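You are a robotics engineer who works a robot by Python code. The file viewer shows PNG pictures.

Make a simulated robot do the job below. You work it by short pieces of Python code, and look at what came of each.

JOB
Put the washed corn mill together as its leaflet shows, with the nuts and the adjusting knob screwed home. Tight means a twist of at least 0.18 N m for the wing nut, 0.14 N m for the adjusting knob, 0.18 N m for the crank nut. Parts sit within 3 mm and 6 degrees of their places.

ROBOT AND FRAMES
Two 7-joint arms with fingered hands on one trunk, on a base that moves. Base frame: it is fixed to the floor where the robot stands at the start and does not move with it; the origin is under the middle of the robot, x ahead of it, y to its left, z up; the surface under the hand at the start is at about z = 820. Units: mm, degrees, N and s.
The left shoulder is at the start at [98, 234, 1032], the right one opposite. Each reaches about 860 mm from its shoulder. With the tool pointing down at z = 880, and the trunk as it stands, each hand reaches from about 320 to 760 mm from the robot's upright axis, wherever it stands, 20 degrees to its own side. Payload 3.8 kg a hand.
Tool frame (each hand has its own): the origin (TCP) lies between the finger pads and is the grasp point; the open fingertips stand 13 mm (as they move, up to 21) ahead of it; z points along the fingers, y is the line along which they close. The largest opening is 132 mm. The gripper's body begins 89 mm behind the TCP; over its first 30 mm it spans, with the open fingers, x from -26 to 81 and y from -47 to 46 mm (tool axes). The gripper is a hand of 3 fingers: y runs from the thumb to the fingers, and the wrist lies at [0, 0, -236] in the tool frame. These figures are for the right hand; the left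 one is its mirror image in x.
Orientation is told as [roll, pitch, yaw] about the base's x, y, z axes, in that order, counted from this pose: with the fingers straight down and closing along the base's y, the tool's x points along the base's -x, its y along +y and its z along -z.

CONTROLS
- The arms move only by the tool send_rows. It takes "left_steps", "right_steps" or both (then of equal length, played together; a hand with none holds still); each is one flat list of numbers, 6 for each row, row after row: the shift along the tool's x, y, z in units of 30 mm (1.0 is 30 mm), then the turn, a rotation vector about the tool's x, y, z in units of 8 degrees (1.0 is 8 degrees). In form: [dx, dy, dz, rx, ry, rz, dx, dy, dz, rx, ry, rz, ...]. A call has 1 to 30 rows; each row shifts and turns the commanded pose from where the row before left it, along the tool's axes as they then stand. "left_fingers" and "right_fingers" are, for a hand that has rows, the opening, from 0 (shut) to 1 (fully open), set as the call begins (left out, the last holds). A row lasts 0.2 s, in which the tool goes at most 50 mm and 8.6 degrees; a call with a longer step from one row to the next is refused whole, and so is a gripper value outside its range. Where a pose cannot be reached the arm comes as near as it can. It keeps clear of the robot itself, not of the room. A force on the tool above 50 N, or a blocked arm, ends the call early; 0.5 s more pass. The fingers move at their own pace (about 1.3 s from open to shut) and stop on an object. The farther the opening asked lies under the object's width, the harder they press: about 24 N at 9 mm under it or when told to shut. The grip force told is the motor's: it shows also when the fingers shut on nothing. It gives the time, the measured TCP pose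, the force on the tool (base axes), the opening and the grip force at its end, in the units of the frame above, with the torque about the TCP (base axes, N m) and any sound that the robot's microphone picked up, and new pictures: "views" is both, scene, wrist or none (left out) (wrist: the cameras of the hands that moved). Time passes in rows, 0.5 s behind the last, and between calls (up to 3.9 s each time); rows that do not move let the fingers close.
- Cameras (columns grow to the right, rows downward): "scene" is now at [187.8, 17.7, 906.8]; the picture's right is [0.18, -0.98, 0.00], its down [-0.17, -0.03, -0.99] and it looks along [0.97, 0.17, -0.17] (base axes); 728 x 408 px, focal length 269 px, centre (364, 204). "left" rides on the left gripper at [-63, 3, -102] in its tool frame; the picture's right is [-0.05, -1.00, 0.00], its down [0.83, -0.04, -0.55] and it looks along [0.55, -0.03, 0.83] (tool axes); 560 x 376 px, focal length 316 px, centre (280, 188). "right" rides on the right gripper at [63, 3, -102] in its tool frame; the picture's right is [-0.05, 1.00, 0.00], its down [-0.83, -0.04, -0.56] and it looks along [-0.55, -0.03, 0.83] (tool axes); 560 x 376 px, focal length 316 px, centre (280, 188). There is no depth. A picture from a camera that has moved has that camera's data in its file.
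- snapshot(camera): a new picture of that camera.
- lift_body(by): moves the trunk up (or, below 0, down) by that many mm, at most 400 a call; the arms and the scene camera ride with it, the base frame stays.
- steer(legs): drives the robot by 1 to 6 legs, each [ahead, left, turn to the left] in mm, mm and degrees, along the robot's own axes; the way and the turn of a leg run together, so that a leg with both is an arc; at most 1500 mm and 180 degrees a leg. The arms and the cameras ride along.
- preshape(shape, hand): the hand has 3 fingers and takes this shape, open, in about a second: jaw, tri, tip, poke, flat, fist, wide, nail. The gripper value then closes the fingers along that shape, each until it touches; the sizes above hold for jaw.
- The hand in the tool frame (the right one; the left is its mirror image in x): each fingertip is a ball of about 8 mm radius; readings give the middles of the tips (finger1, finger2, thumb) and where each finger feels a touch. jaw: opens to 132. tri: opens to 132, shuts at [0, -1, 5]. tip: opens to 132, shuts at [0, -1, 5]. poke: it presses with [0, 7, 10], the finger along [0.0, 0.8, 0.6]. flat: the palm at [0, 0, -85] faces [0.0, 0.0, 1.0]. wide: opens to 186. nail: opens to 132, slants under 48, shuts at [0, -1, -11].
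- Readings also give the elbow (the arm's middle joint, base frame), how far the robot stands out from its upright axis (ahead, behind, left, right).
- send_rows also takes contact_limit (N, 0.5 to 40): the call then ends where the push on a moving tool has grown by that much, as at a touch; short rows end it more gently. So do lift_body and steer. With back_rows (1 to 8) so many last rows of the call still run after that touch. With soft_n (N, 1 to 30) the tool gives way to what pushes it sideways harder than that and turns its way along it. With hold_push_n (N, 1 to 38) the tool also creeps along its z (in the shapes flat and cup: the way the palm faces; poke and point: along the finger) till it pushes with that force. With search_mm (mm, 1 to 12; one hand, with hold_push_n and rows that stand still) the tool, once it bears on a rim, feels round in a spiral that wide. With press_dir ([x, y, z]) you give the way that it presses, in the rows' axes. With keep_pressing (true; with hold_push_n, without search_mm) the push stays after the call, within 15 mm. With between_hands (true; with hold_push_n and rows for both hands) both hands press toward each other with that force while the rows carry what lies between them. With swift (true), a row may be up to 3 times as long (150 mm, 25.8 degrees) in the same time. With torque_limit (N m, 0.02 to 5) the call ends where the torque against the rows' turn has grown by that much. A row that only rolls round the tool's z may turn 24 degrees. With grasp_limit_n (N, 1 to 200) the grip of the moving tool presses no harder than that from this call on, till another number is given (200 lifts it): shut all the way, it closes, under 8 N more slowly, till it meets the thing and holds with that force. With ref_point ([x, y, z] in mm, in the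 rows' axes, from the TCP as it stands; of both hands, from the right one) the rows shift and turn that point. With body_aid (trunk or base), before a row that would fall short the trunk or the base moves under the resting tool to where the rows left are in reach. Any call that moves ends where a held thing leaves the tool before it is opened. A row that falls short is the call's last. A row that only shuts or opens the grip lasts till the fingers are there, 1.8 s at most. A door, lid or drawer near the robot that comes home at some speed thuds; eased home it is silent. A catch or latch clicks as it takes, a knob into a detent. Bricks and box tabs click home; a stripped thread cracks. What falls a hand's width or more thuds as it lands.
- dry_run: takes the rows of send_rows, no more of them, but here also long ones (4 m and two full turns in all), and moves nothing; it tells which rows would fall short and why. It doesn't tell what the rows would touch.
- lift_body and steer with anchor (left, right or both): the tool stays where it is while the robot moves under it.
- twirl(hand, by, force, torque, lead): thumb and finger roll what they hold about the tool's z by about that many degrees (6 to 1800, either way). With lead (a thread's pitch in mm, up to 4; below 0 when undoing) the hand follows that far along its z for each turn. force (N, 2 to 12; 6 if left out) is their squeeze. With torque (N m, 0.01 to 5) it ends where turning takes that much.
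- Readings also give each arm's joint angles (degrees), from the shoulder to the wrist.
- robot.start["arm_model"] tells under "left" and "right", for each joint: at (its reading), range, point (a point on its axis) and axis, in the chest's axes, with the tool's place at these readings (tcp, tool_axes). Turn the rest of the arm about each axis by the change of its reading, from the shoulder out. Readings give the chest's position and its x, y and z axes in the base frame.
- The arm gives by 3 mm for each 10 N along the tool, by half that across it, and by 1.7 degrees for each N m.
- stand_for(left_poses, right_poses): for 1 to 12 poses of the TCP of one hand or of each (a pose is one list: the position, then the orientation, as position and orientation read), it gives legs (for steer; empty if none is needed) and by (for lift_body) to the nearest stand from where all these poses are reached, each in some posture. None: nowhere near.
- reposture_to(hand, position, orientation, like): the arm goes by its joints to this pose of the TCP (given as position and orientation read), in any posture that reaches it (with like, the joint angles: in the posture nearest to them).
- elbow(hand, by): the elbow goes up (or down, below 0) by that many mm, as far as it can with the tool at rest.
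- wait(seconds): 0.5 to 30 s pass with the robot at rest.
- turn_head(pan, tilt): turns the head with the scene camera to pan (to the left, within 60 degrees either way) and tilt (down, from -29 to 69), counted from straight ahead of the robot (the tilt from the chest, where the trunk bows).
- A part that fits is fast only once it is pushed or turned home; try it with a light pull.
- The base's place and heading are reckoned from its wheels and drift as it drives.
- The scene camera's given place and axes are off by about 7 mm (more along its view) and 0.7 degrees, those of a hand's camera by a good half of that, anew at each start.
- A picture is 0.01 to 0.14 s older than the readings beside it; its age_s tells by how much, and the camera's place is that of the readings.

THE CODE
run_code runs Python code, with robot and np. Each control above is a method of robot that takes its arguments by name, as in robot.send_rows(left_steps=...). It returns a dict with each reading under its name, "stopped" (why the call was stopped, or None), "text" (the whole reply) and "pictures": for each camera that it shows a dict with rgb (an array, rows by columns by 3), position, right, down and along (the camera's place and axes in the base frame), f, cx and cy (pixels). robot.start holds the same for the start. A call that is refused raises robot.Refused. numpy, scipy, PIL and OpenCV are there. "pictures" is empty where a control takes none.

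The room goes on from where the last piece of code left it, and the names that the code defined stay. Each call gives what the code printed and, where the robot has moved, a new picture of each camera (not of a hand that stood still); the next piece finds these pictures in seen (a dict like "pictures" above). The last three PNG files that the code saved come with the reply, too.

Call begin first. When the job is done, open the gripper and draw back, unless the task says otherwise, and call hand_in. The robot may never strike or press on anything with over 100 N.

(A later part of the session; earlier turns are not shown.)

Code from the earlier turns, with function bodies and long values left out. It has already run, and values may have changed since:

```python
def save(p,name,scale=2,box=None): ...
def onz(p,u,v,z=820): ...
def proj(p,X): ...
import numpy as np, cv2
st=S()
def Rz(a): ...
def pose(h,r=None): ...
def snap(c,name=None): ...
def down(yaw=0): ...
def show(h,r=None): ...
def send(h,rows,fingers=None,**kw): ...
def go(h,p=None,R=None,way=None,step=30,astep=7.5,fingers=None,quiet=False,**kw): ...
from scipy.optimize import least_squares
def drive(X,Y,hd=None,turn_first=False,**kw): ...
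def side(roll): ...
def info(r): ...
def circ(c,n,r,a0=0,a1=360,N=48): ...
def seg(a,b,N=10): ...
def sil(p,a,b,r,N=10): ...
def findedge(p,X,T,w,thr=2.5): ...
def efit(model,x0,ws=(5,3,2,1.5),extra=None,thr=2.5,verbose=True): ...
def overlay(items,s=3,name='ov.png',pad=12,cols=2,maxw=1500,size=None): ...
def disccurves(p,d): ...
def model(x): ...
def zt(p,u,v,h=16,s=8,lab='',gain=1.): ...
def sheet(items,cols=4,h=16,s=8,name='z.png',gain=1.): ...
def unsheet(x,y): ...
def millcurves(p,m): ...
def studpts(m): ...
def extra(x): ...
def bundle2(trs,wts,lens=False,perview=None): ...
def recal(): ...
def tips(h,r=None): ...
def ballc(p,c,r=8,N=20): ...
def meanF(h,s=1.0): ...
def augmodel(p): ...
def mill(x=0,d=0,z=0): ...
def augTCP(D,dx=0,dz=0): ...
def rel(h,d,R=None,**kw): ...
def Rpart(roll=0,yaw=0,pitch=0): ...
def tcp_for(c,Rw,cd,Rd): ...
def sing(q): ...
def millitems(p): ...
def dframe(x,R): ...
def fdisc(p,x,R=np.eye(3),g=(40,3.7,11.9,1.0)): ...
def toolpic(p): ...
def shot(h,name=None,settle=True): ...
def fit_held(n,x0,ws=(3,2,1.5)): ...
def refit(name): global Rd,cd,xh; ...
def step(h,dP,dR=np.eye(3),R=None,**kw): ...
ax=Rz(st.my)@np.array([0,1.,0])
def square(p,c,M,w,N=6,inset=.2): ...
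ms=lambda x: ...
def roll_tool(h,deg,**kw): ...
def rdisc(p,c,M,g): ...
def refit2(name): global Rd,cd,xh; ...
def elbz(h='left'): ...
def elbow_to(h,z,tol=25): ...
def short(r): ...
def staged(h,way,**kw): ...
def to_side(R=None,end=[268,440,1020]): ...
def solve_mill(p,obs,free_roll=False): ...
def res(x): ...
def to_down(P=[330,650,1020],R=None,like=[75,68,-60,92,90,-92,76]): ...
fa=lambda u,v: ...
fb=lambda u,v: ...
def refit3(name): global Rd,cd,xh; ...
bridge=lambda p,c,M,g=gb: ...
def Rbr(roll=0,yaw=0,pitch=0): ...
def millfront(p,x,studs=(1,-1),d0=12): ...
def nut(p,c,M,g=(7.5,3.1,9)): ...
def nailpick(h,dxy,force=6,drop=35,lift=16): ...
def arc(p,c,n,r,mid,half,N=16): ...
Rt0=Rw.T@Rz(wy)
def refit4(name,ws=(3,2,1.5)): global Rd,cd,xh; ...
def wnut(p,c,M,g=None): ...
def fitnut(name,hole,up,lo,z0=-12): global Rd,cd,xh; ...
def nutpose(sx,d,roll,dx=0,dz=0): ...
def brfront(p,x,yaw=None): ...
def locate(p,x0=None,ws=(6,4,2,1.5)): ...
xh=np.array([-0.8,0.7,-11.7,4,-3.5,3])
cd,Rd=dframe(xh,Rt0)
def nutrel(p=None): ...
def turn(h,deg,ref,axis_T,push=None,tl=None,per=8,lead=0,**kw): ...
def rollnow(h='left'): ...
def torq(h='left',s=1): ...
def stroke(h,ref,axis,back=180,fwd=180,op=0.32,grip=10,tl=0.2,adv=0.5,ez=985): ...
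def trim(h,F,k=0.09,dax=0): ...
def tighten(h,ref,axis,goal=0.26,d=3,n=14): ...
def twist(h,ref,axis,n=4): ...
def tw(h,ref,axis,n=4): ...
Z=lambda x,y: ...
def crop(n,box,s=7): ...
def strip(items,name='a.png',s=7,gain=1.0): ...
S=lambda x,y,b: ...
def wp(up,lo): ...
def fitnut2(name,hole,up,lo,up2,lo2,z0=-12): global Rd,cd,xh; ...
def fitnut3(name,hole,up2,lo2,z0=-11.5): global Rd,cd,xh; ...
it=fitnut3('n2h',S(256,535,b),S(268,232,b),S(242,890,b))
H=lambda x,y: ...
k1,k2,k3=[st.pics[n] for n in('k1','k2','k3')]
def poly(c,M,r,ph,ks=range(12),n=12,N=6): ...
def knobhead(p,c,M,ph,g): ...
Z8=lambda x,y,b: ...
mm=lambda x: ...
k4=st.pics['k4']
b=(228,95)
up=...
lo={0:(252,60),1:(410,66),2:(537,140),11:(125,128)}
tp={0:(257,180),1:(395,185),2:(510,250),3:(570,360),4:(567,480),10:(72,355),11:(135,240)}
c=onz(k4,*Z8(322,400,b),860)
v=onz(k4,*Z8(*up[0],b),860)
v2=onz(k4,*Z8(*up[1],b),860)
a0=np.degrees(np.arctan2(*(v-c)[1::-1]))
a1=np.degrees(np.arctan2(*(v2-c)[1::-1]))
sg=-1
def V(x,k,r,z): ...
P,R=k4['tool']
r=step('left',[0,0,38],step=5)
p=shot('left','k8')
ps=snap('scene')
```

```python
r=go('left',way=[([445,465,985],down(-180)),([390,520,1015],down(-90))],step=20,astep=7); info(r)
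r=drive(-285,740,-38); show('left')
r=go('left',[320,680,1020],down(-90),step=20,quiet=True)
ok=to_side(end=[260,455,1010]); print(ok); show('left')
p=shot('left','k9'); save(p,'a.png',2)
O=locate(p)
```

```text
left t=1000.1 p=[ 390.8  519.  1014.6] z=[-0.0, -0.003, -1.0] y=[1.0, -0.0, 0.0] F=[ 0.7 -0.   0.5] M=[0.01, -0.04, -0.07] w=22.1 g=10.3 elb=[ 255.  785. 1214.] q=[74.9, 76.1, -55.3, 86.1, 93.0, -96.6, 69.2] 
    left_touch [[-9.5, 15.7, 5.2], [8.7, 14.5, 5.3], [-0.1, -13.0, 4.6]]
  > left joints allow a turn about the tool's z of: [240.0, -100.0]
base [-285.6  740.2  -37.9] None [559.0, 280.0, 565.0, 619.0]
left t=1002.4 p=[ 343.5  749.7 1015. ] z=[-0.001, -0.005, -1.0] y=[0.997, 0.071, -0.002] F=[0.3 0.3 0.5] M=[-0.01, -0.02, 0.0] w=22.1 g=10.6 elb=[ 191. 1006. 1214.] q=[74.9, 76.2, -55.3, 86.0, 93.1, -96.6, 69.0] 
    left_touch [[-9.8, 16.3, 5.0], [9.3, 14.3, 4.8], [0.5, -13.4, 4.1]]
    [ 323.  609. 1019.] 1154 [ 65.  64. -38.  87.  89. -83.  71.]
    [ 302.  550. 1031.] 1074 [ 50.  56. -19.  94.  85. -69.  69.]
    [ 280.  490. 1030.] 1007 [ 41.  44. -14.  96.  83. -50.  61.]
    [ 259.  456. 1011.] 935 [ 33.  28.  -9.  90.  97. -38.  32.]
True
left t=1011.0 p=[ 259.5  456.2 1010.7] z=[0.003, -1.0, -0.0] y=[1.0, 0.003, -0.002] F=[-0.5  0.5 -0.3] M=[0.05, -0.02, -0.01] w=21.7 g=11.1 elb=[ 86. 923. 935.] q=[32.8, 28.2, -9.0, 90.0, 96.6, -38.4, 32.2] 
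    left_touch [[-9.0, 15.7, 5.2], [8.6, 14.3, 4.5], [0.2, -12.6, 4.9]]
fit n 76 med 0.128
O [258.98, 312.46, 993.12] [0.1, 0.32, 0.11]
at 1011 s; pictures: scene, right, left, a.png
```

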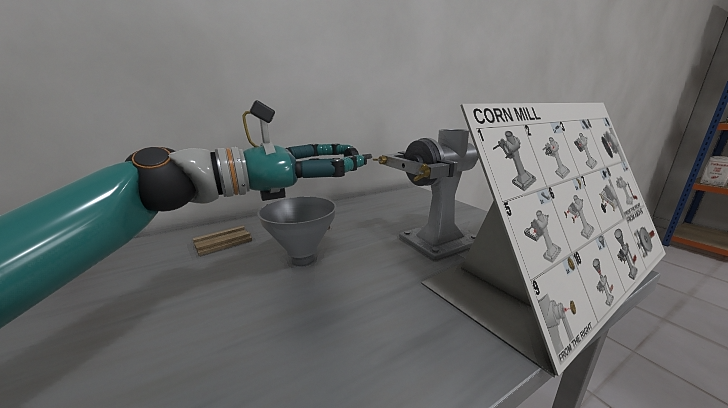

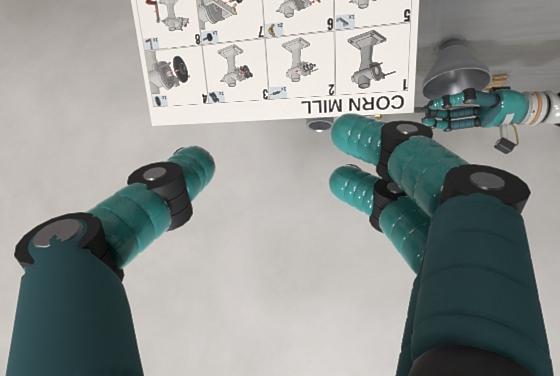

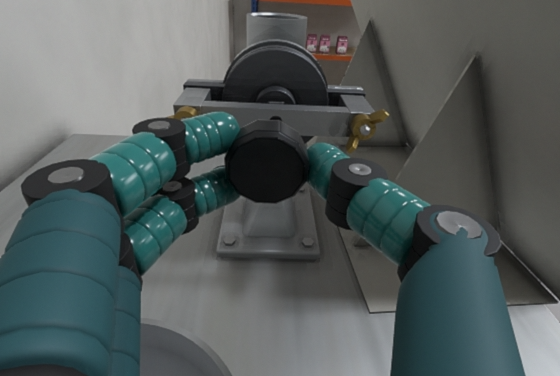

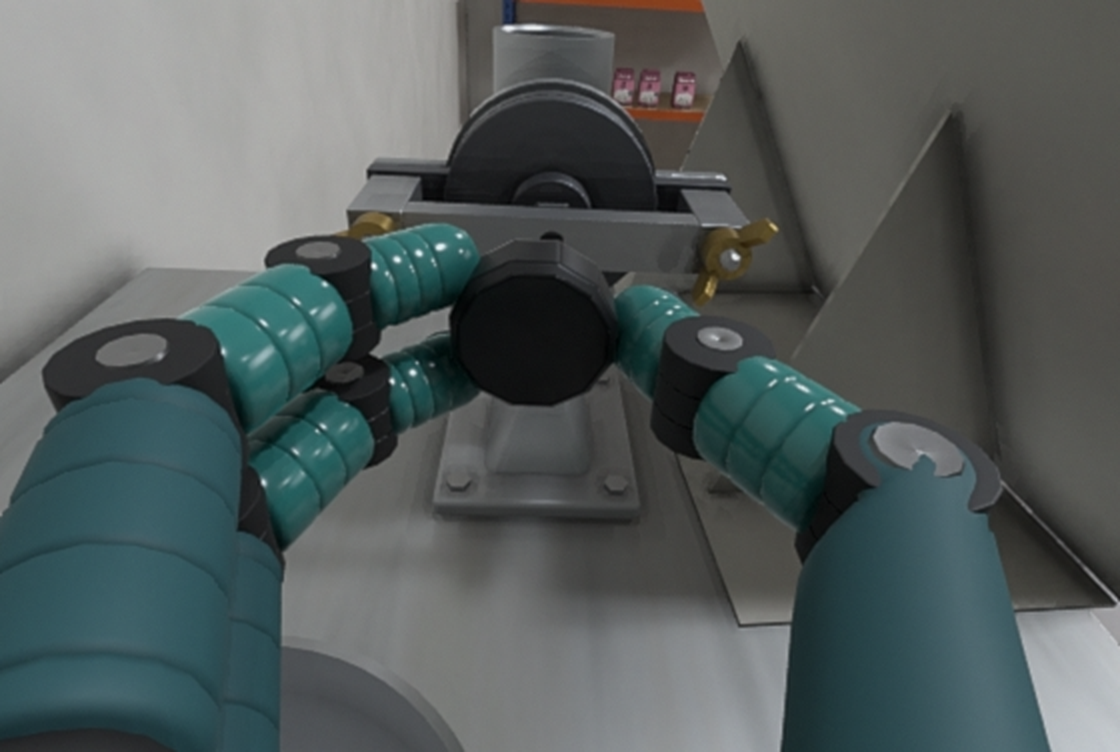

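```python
r=go('left',mill(0,115,0)-Rz(st.my)@side(0)@[0,2,0],Rz(st.my)@side(0),step=10)
p=shot('left','k10'); save(p,'a.png',2)
O=locate(p)
strip([('k8',(215,110,325,220)),('k10',(215,110,325,220))],'b.png',gain=2.5,s=7)
ps=snap('scene'); save(ps,'c.png',8,box=(330,120,460,210))
```

```text
left t=1012.8 p=[255.4 424.5 988.9] z=[0.007, -1.0, -0.0] y=[1.0, 0.007, -0.002] F=[-0.3 -0.1 -1. ] M=[0.01, -0.02, 0.0] w=21.7 g=11.1 elb=[ 78. 898. 929.] q=[34.7, 23.9, -10.8, 85.0, 95.6, -36.5, 28.5] 
    left_touch [[-8.4, 16.1, 4.0], [9.4, 14.3, 4.0], [0.7, -12.9, 5.3]]
fit n 91 med 0.314
O [258.97, 315.89, 993.28] [0.08, 0.22, 0.07]
at 1013 s; pictures: scene, left, a.png, b.png, c.png
```

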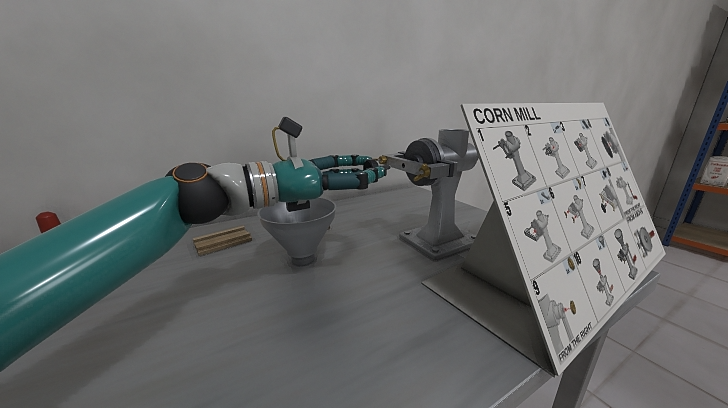

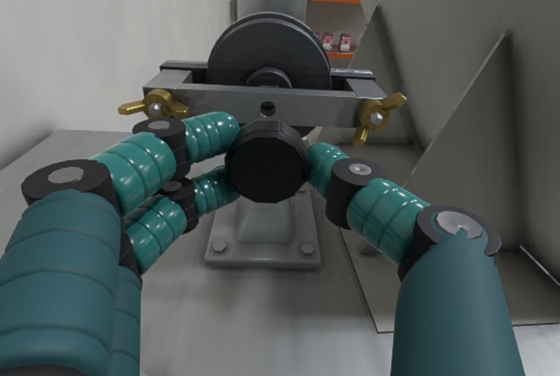

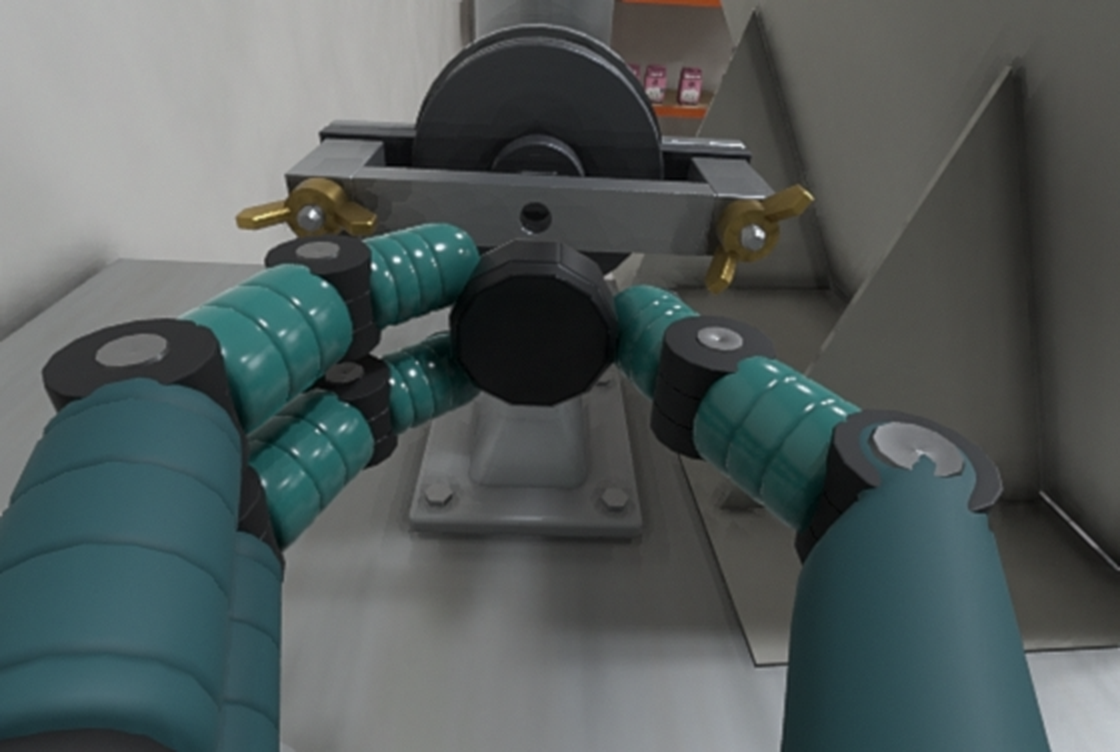

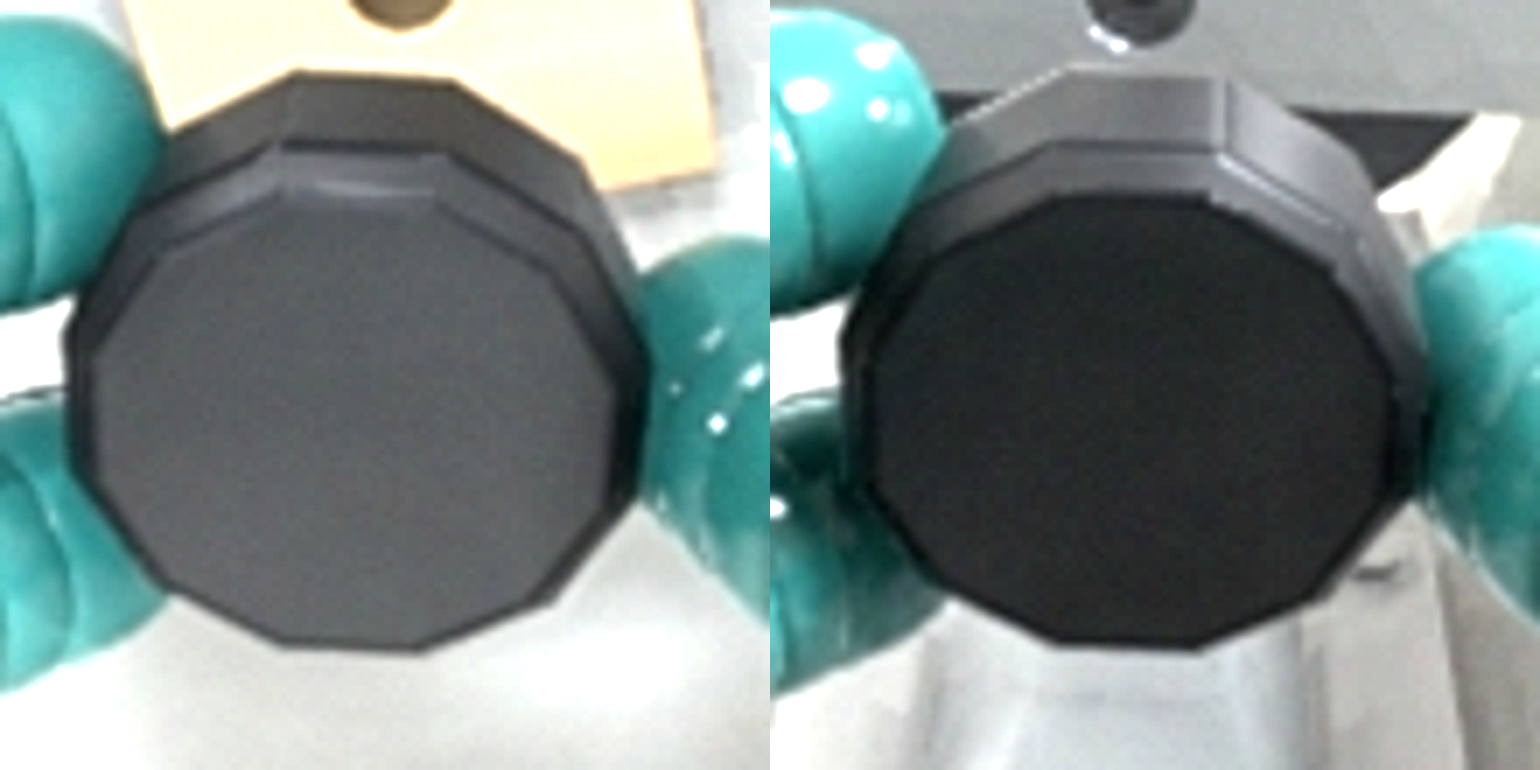

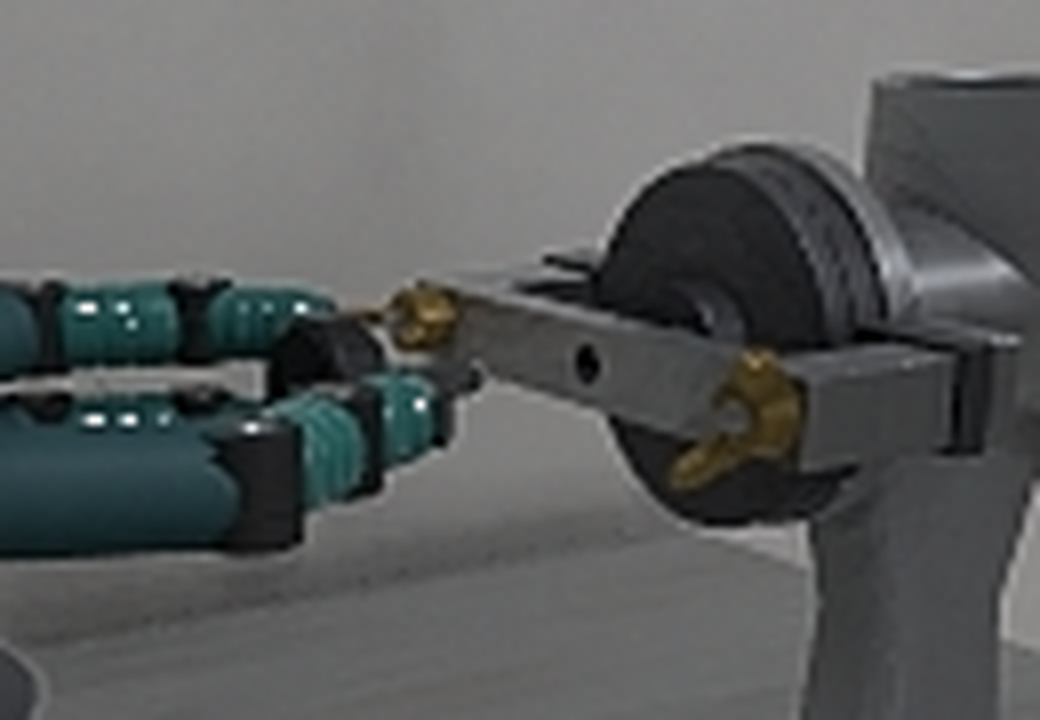

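```python
def kmodel(q,c,M,g=(13.75,15.95,2.68,9.45)):
    r1,r2,ch,bd=g;n=M[:,2];o=[]
    for k in range(12):
        a=np.radians(15+30*k+15);nn=M@[np.cos(a),np.sin(a),0];cam=q['position']-(c+nn*r2);cam/=np.linalg.norm(cam)
        o+=poly(c,M,r2,15,[k])
        if nn@cam>0.2: o+=poly(c-n*bd,M,r2,15,[k])
        if nn@cam>-0.2: o+=poly(c+n*ch,M,r1,15,[k])
    return [(q,X,T) for X,T in o]
def fitknob(name,x0,ws=(2,1.5,1)):
    global xh,Rd,cd
    q=toolpic(st.pics[name]);m=lambda x:kmodel(q,*dframe(x,Rt0))
    xh=efit(m,x0,ws=ws,thr=1.5);cd,Rd=dframe(xh,Rt0);print(name,xh.round(2).tolist(),efit.sd.round(2).tolist(),Rd[:,2].round(3).tolist());return m(xh)
it8=fitknob('k8',[0,2.5,0,0,0,0],ws=(2.5,2,1.5,1))
it=fitknob('k10',xh)
overlay(it8+it,s=7,name='b.png')
strip([('k10',(140,90,170,120)),('k10',(253,93,283,123)),('k10',(362,103,392,133))],'a.png',s=14,gain=1.5)
```

```text
Traceback (most recent call last):
  File "code176", line 14, in <module>
    it8=fitknob('k8',[0,2.5,0,0,0,0],ws=(2.5,2,1.5,1))
  File "code176", line 13, in fitknob
    xh=efit(m,x0,ws=ws,thr=1.5);cd,Rd=dframe(xh,Rt0);print(name,xh.round(2).tolist(),efit.sd.round(2).tolist(),Rd[:,2].round(3).tolist());return m(xh)
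ValueError: could not broadcast input array from shape (109,) into shape (115,)
at 1013 s; pictures: none, as the robot has not moved
```

```python
def kmodel(q,c,M,g=(13.75,15.95,2.68,9.45)):
    r1,r2,ch,bd=g;n=M[:,2];o=[]
    for k in range(12):
        a=np.radians(15+30*k+15);vis=-np.cos(a)
        o+=poly(c,M,r2,15,[k])
        if vis>0.45: o+=poly(c-n*bd,M,r2,15,[k])
        if vis>-0.1: o+=poly(c+n*ch,M,r1,15,[k])
    return [(q,X,T) for X,T in o]
it8=fitknob('k8',[0,2.5,0,0,0,0],ws=(2.5,2,1.5,1))
it=fitknob('k10',xh)
overlay(it8+it,s=7,name='b.png')
strip([('k10',(140,90,170,120)),('k10',(253,93,283,123)),('k10',(362,103,392,133))],'a.png',s=14,gain=1.5)
```

```text
fit n 118 med 0.117
k8 [-0.75, 2.35, -1.39, 1.39, -2.24, -0.26] [0.06, 0.02, 0.12, 0.27, 0.2, 0.52] [-0.039, 0.024, -0.999]
fit n 126 med 0.217
k10 [-0.08, 2.01, 0.06, 0.26, -3.64, -0.41] [0.08, 0.03, 0.16, 0.36, 0.34, 0.66] [-0.063, 0.004, -0.998]
at 1013 s; pictures: b.png, a.png
```

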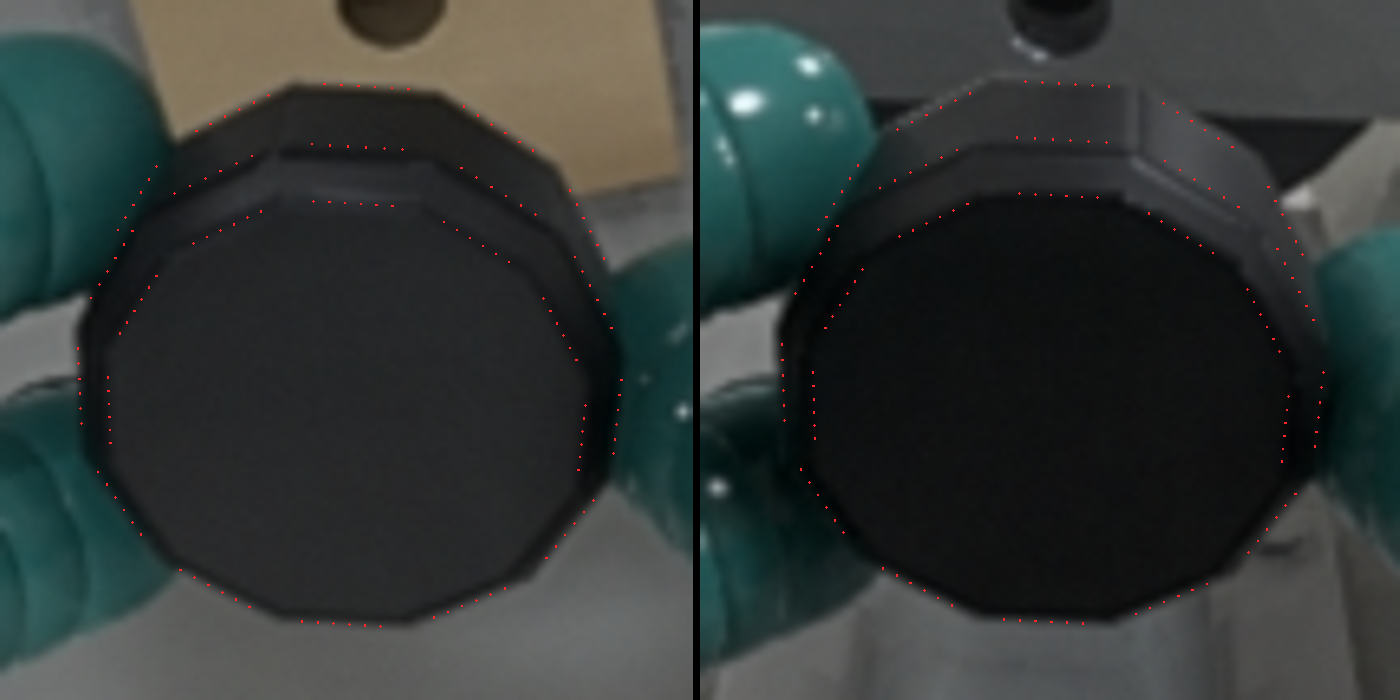

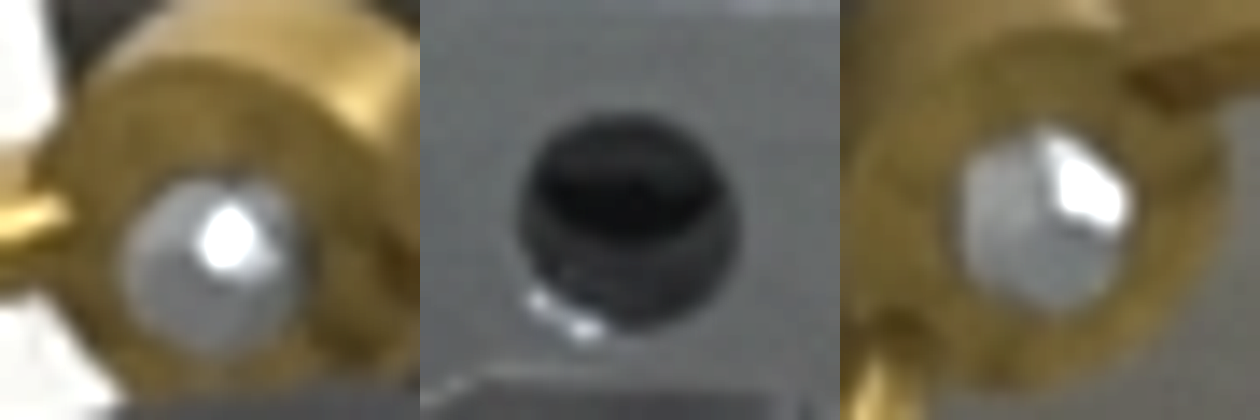

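```python
x10=xh.copy()
_=fitknob('k5',[0,2.0,-1,0,0,0],ws=(2.5,2,1.5,1));x5=xh.copy()
_=fitknob('k6',x5);_=fitknob('k7',xh);_=fitknob('k9',xh)
def brfront2(p,x,yaw=None,hole=True):
    O=np.array(x[:3]);M=Rz(st.my if yaw is None else yaw);a=M[:,1];P=lambda x_,d,z=0:O+M@[x_,d,z];o=[];D=45.5;h=8.75;s0=-.5
    o.append(seg(P(-45,D,h+s0),P(45,D,h+s0),30))
    for s in (1,-1):
        o.append(circ(P(s*58,54.2,0),a,7.47,N=30))
    if hole: o.append(circ(P(0,D,s0),a,4.1,N=20))
    return [(p,X,T) for X,T in o]
p=st.pics['k10']
Q=lambda x,y,b:np.array([b[0]+x/14-.46,b[1]+y/14-.46])
obs=[((58,58.5,0),Q(195,280,(140,90))),((-58,58.5,0),Q(220,245,(362,103))),((0,45.5,-.5),Q(210,222,(253,93)))]
s=least_squares(lambda x:np.concatenate([proj(p,x+Rz(st.my)@np.array(c_))-u for c_,u in obs]),st.O);print(s.x,s.fun)
x=efit(lambda x:brfront2(p,x),s.x,ws=(2.5,1.5,1));print(x,efit.sd)
overlay(brfront2(p,x),s=5,name='a.png')
```

```text
fit n 137 med 0.123
k5 [-0.59, 1.29, -0.88, 0.17, -2.13, 0.66] [0.06, 0.02, 0.12, 0.27, 0.2, 0.53] [-0.037, 0.003, -0.999]
fit n 115 med 0.109
k6 [-0.6, 2.2, -1.22, 0.79, -2.96, -0.23] [0.07, 0.02, 0.14, 0.32, 0.21, 0.56] [-0.052, 0.014, -0.999]
fit n 126 med 0.124
k7 [-0.65, 2.36, -1.28, 1.5, -2.53, 0.01] [0.07, 0.02, 0.14, 0.28, 0.22, 0.55] [-0.044, 0.026, -0.999]
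fit n 119 med 0.167
k9 [-0.06, 2.05, 0.05, 0.15, -3.54, -1.06] [0.08, 0.03, 0.16, 0.35, 0.31, 0.62] [-0.062, 0.002, -0.998]
[259.9 311.7 989.7] [ 0.1  0.4  0.   0.4 -0.1 -0.9]
fit n 105 med 0.249
[259.7 311.8 989. ] [0.  0.2 0.1]
at 1013 s; pictures: a.png
```

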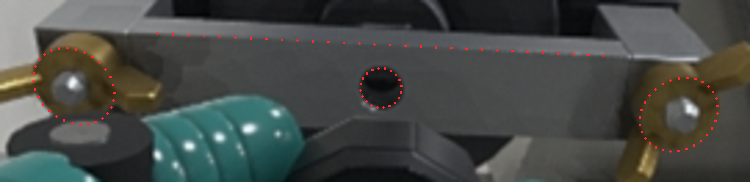

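```python
st.O=np.array([259.8,311.7,989.4]); kc=np.array([-0.3,2.0,0.])
def knobpose(d,roll,dx=0,dz=-0.3):
    R=Rz(st.my)@side(roll);return mill(dx,d,dz)-R@kc,R
def knobrel(p=None):
    P0,R0_=(p or {'tool':pose('left')})['tool'];M=Rz(st.my).T
    return M@(P0+R0_@(kc+[0,0,38])-st.O),M@R0_[:,2]
r=go('left',way=[knobpose(110,-30),knobpose(105,-65),knobpose(100,-100)],step=10,astep=6); info(r)
p=shot('left','k11'); save(p,'a.png',2); print(knobrel(p))
ps=snap('scene'); save(ps,'c.png',8,box=(330,120,460,210))
strip([('k11',(235,85,305,155))],'b.png',s=10,gain=1.8)
```

```text
left t=1017.1 p=[257.4 412.  993.1] z=[0.022, -1.0, -0.002] y=[-0.174, -0.002, -0.985] F=[ 0.2 -0.4 -0.5] M=[-0.01, 0.0, 0.0] w=21.7 g=10.9 elb=[ 95. 897. 947.] q=[37.5, 27.6, -17.5, 83.3, 100.7, -30.1, 127.7] 
    left_touch [[-8.6, 15.5, 5.3], [9.4, 13.6, 4.4], [-0.2, -13.1, 4.1]]
  > left joints allow a turn about the tool's z of: [300.0, -80.0]
(array([-0.6, 62.1,  1.6]), array([ 0., -1., -0.]))
at 1018 s; pictures: scene, left, a.png, c.png, b.png
```

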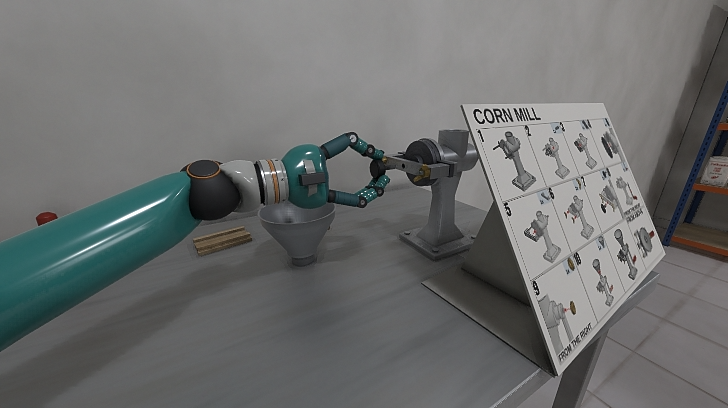

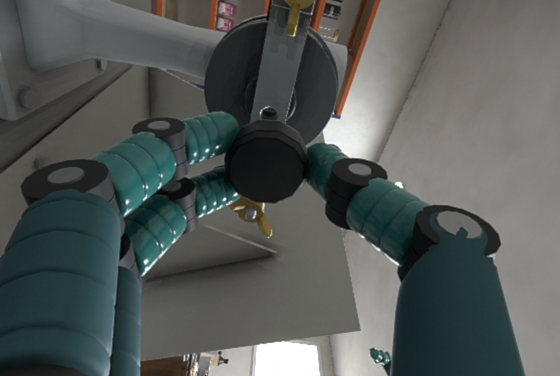

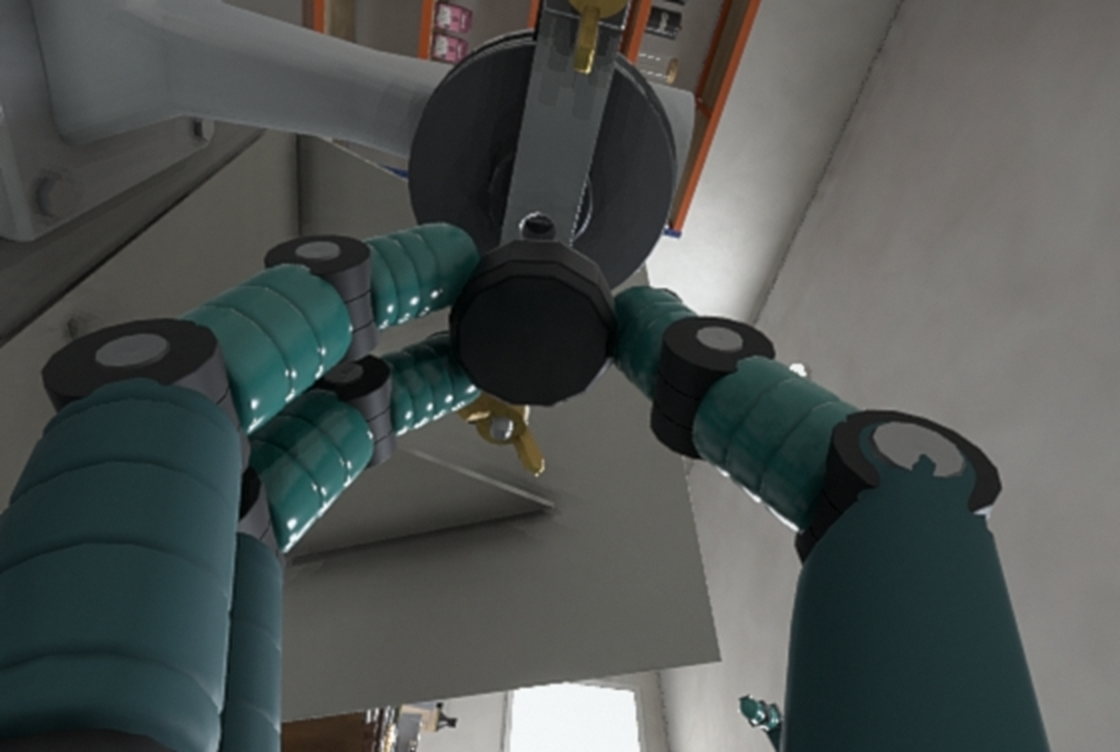

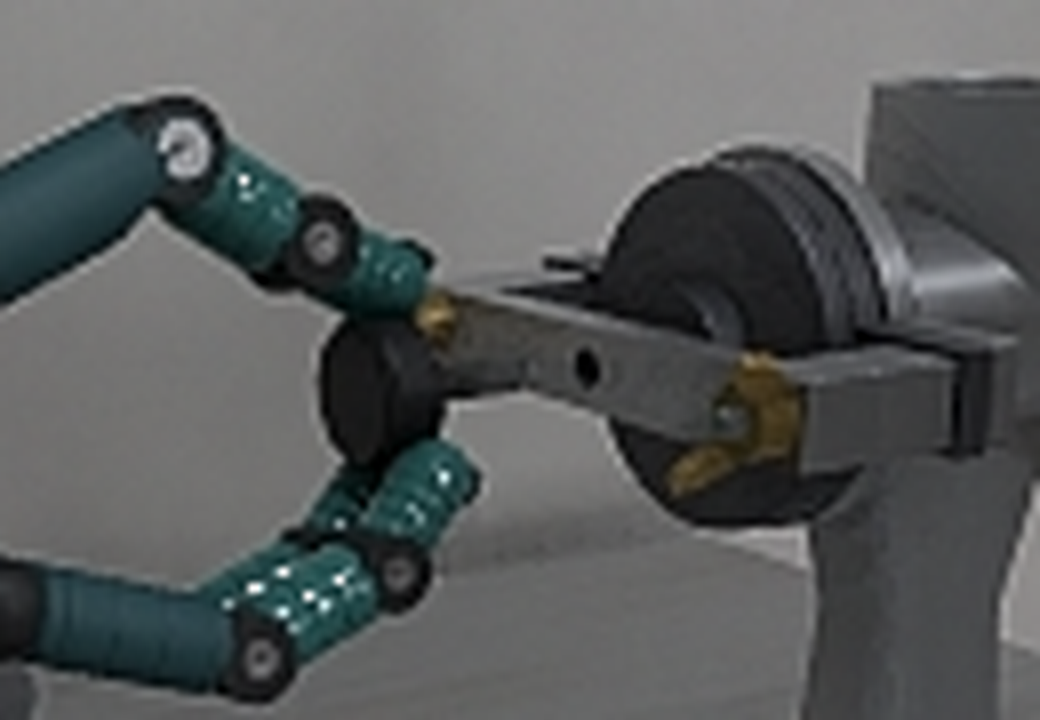

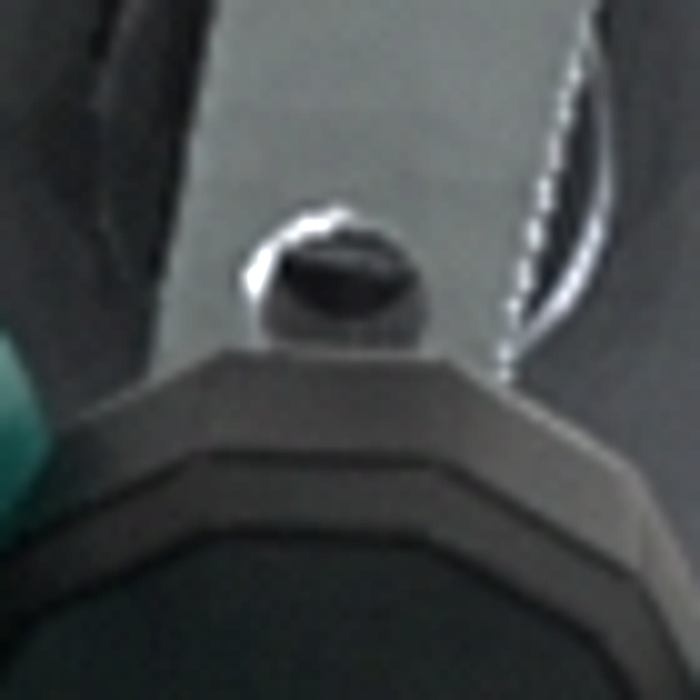

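```python
p=st.pics['k11']
obs=[((-58,58.5,0),np.array([250.4,214.6])),((0,45.5,-.4),np.array([268.75,114.55]))]
s=least_squares(lambda x:np.r_[np.concatenate([proj(p,x+Rz(st.my)@np.array(c_))-u for c_,u in obs]),(x[1]-311.7)*.6],st.O);print(s.x,s.fun)
st.O=s.x.copy(); c,n=knobrel(p); print(c,n.round(3).tolist())
r=step('left',Rz(st.my)@np.array([-c[0],-8,-0.4-c[2]]),step=3,quiet=True); print(knobrel()[0])
r=step('left',-32*ax,step=1.5,contact_limit=2,quiet=True); print(r['stopped'],knobrel()[0]); show('left')
p=shot('left','k12'); save(p,'a.png',2)
ps=snap('scene'); save(ps,'c.png',8,box=(330,120,460,210))
```

```text
[259.6 310.5 990.7] [-0.7  0.6  0.6 -0.5 -0.7]
[-0.4 63.3  0.3] [0.005, -1.0, -0.0]
[-0.2 55.9 -2.1]
stopped in row 9 (left hand): the force on the tool changed by as much as was asked; the commanded pose now lies on the row's line, as far along as the tool got [ 0.8 45.6 -1.3]
left t=1020.9 p=[258.9 394.1 991.4] z=[0.021, -1.0, -0.002] y=[-0.17, -0.002, -0.985] F=[-0.7  0.6  0.7] M=[0.01, -0.02, 0.01] w=21.1 g=12.8 elb=[ 95. 879. 948.] q=[39.8, 25.5, -17.8, 79.9, 100.6, -30.1, 126.2] STOP stopped in row 9 (left hand): the force on the tool changed by as much as was asked; the commanded pose now lies on the row's line, as far along as the tool got
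    left_touch [[-9.4, 16.3, 5.2], [9.0, 14.0, 4.6], [-0.1, -13.2, 4.6]]
at 1021 s; pictures: scene, left, a.png, c.png
```

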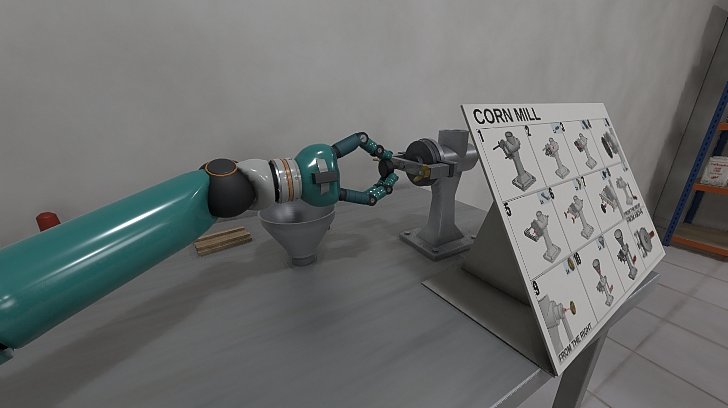

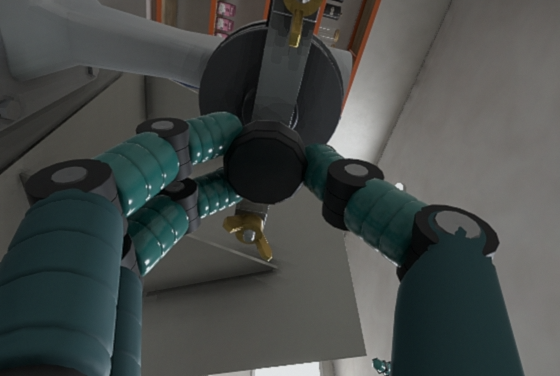

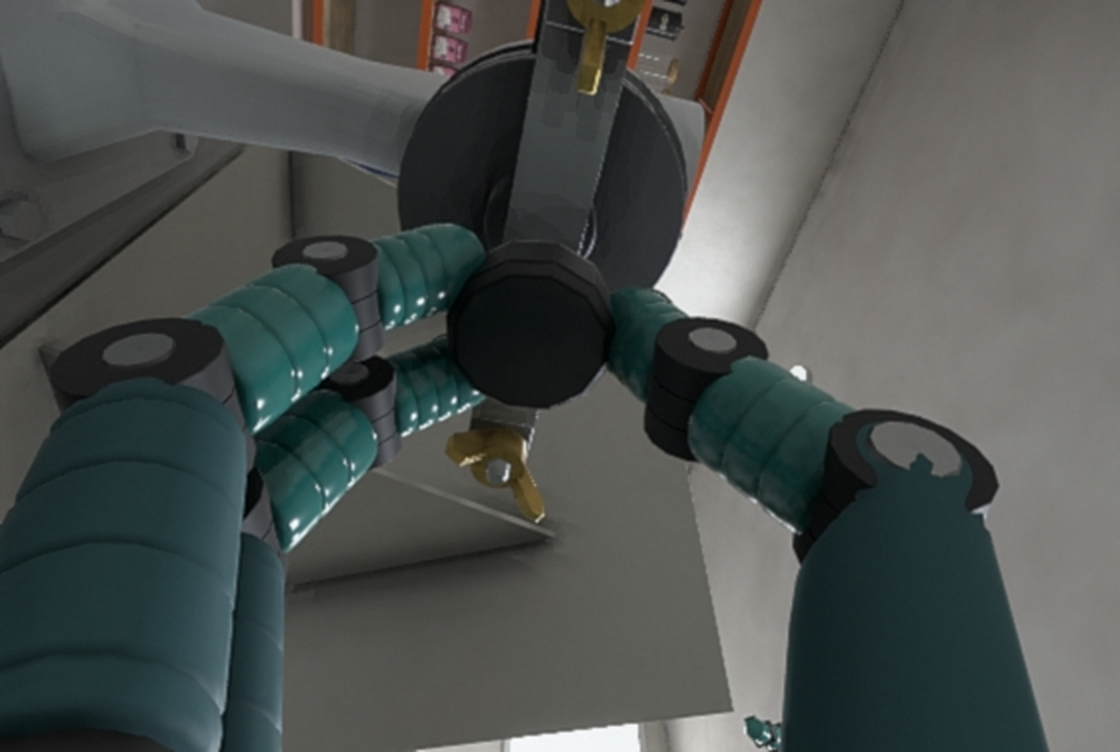

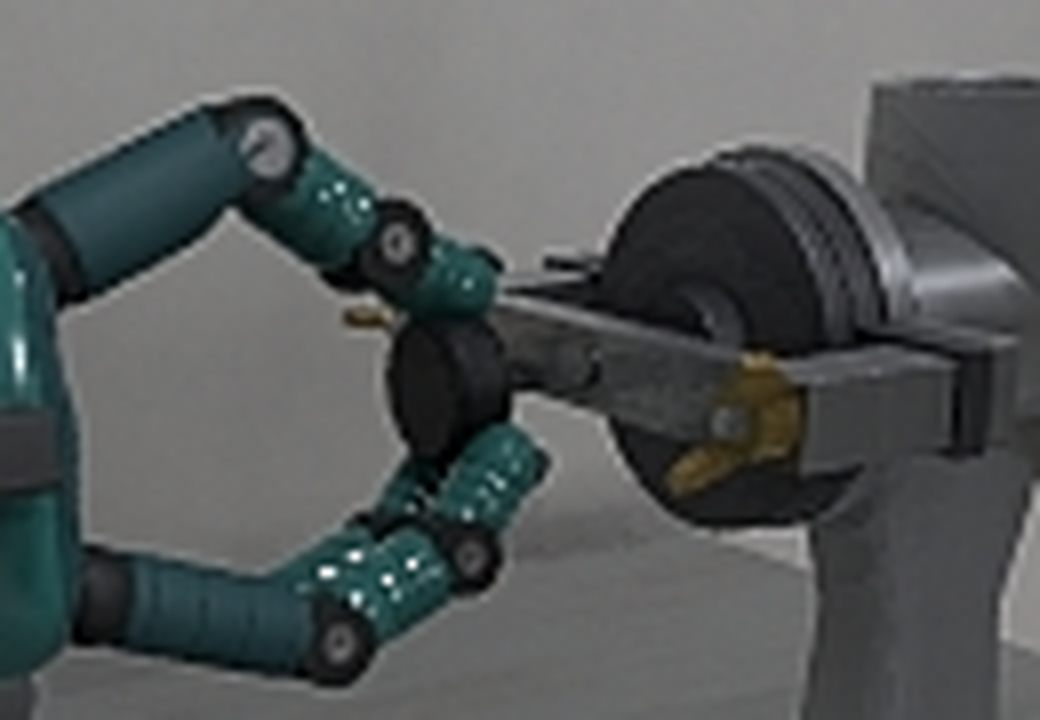

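```python
r=send('left',[[0]*6]*4,hold_push_n=3); print(knobrel()[0]); show('left')
r=send('left',[[0]*6]*4,hold_push_n=4,search_mm=2); print(knobrel()[0]); show('left'); print(r['stopped']); info(r)
p=shot('left','k13'); save(p,'a.png',2)
_=fitknob('k12',x10);_=fitknob('k13',xh)
ps=snap('scene'); save(ps,'c.png',8,box=(330,120,460,210))
```

```text
[ 0.4 41.4 -1.9]
left t=1022.5 p=[258.5 389.8 990.7] z=[0.025, -1.0, 0.002] y=[-0.17, -0.006, -0.985] F=[-0.2  0.5 -0.9] M=[0.0, -0.03, -0.01] w=20.7 g=10.3 elb=[ 99. 877. 950.] q=[40.3, 25.0, -17.9, 79.1, 100.6, -30.1, 125.8] 
    left_touch [[-9.3, 14.8, 4.7], [9.2, 13.9, 4.8], [-0.1, -12.5, 4.0]]
[-0.7 30.3 -0.9]
left t=1040.9 p=[257.6 378.7 991.8] z=[0.024, -1.0, -0.0] y=[-0.17, -0.004, -0.985] F=[-0.8  3.8  0. ] M=[-0.01, 0.01, -0.03] w=22.0 g=14.7 elb=[ 95. 867. 954.] q=[41.6, 23.4, -17.7, 77.1, 99.8, -30.3, 125.5] 
    left_touch [[-9.3, 15.6, 5.6], [9.3, 14.0, 3.8], [-0.4, -13.1, 3.8]]
    the left tool went since the first touch [-0.5, -0.3, 0.2]
None
  > left_mean force: [2.4, 1.22, -0.09]
  > right_mean force: [0.02, -0.01, -0.08]
  > left joints allow a turn about the tool's z of: [290.0, -50.0]
  > the left tool went since the first touch: [-0.5, -0.3, 0.2]
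fit n 120 med 0.191
k12 [-0.22, 2.56, -0.38, -1.06, -5.0, -0.79] [0.09, 0.03, 0.19, 0.41, 0.27, 0.71] [-0.087, -0.019, -0.996]
fit n 112 med 0.218
k13 [-0.74, 2.27, -2.93, -1.21, -1.22, 1.95] [0.09, 0.03, 0.17, 0.4, 0.24, 0.78] [-0.022, -0.021, -1.0]
at 1041 s; pictures: scene, left, a.png, c.png
```

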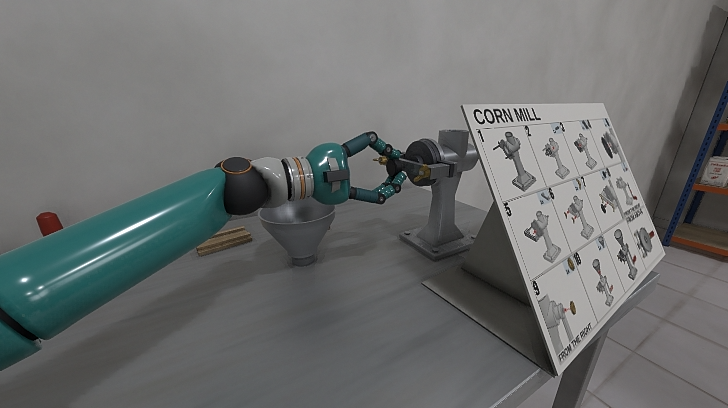

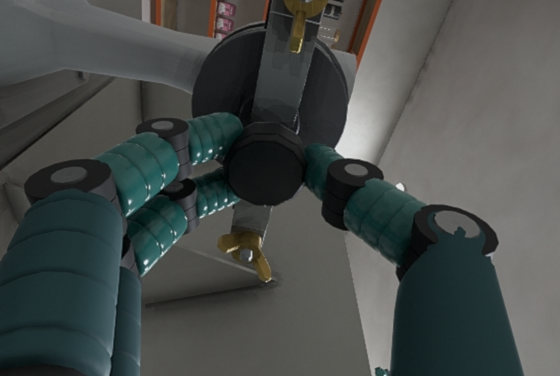

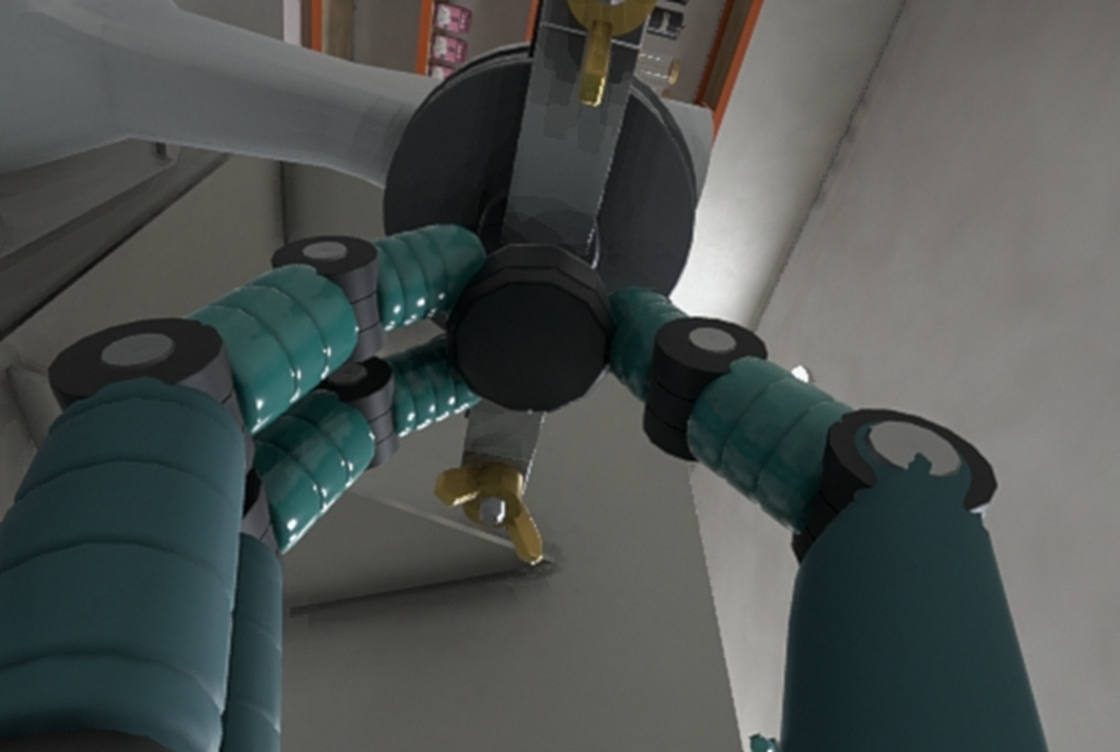

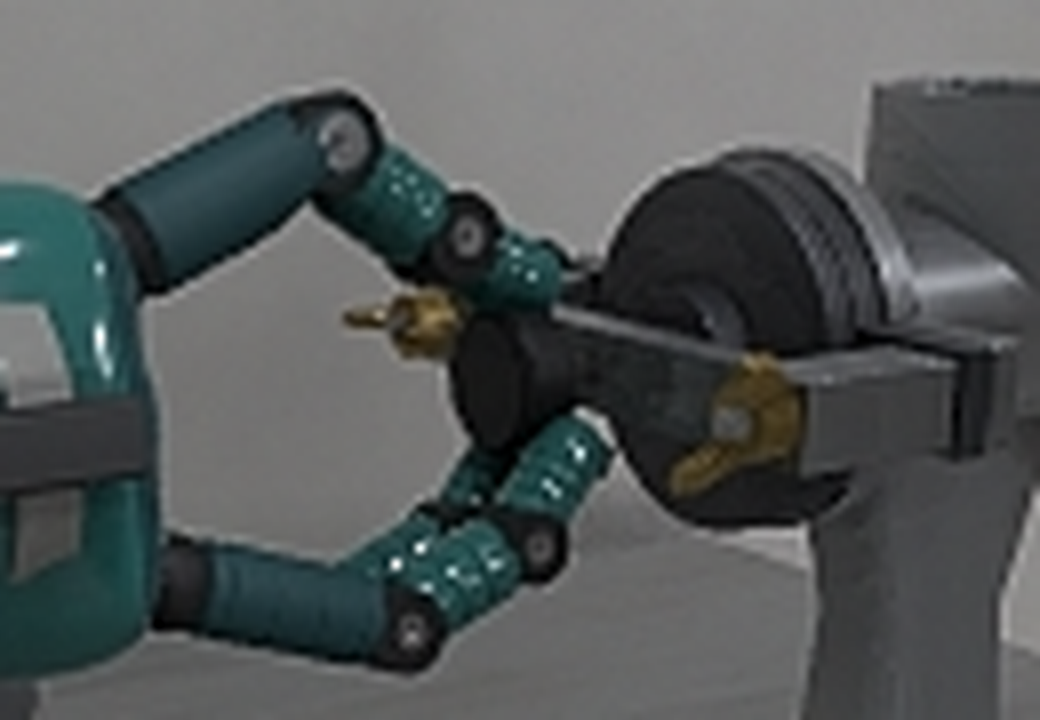

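```python
ref=np.array([-0.4,2.2,4.0])
r=turn('left',100,ref,-ax,push=3,tl=0.12); show('left'); print(knobrel()[0],rollnow(),short(r))
if not r['stopped']:
    r=turn('left',95,ref,-ax,push=3,tl=0.12); show('left'); print(knobrel()[0],rollnow(),short(r))
print(tw('left',ref,-ax,2))
p=shot('left','k14'); save(p,'a.png',2);_=fitknob('k14',xh)
```

```text
left t=1044.5 p=[255.5 379.4 988.2] z=[0.012, -1.0, 0.004] y=[1.0, 0.012, 0.006] F=[ 0.5  2.1 -2.1] M=[0.02, 0.03, 0.06] w=21.1 g=15.0 elb=[ 74. 852. 943.] q=[40.3, 18.5, -11.2, 76.5, 94.3, -35.8, 24.5] 
    left_touch [[-9.1, 15.0, 5.3], [9.1, 15.0, 4.6], [-0.7, -12.5, 4.2]]
[-1.2 30.9 -2. ] 0.33044297531136574 None
left t=1047.5 p=[258.  379.5 987.7] z=[0.02, -1.0, -0.003] y=[-0.092, -0.005, 0.996] F=[ 2.   3.3 -2.1] M=[-0.05, 0.07, 0.0] w=20.8 g=15.6 elb=[ 72. 848. 937.] q=[40.4, 16.5, -8.3, 75.8, 91.5, -38.1, -70.3] 
    left_touch [[-8.8, 14.6, 5.1], [8.2, 14.0, 5.1], [-0.2, -13.0, 3.3]]
[-0.8 31.1 -1.1] 95.2996443986817 None
(0.0019774254396855828, '0.022 -0.018', array([ 1.2,  4.3, -1.2]))
fit n 105 med 0.249
k14 [-0.7, 2.14, -2.6, 0.54, -3.26, 0.53] [0.1, 0.04, 0.2, 0.48, 0.26, 0.77] [-0.057, 0.01, -0.998]
at 1049 s; pictures: scene, left, a.png
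```

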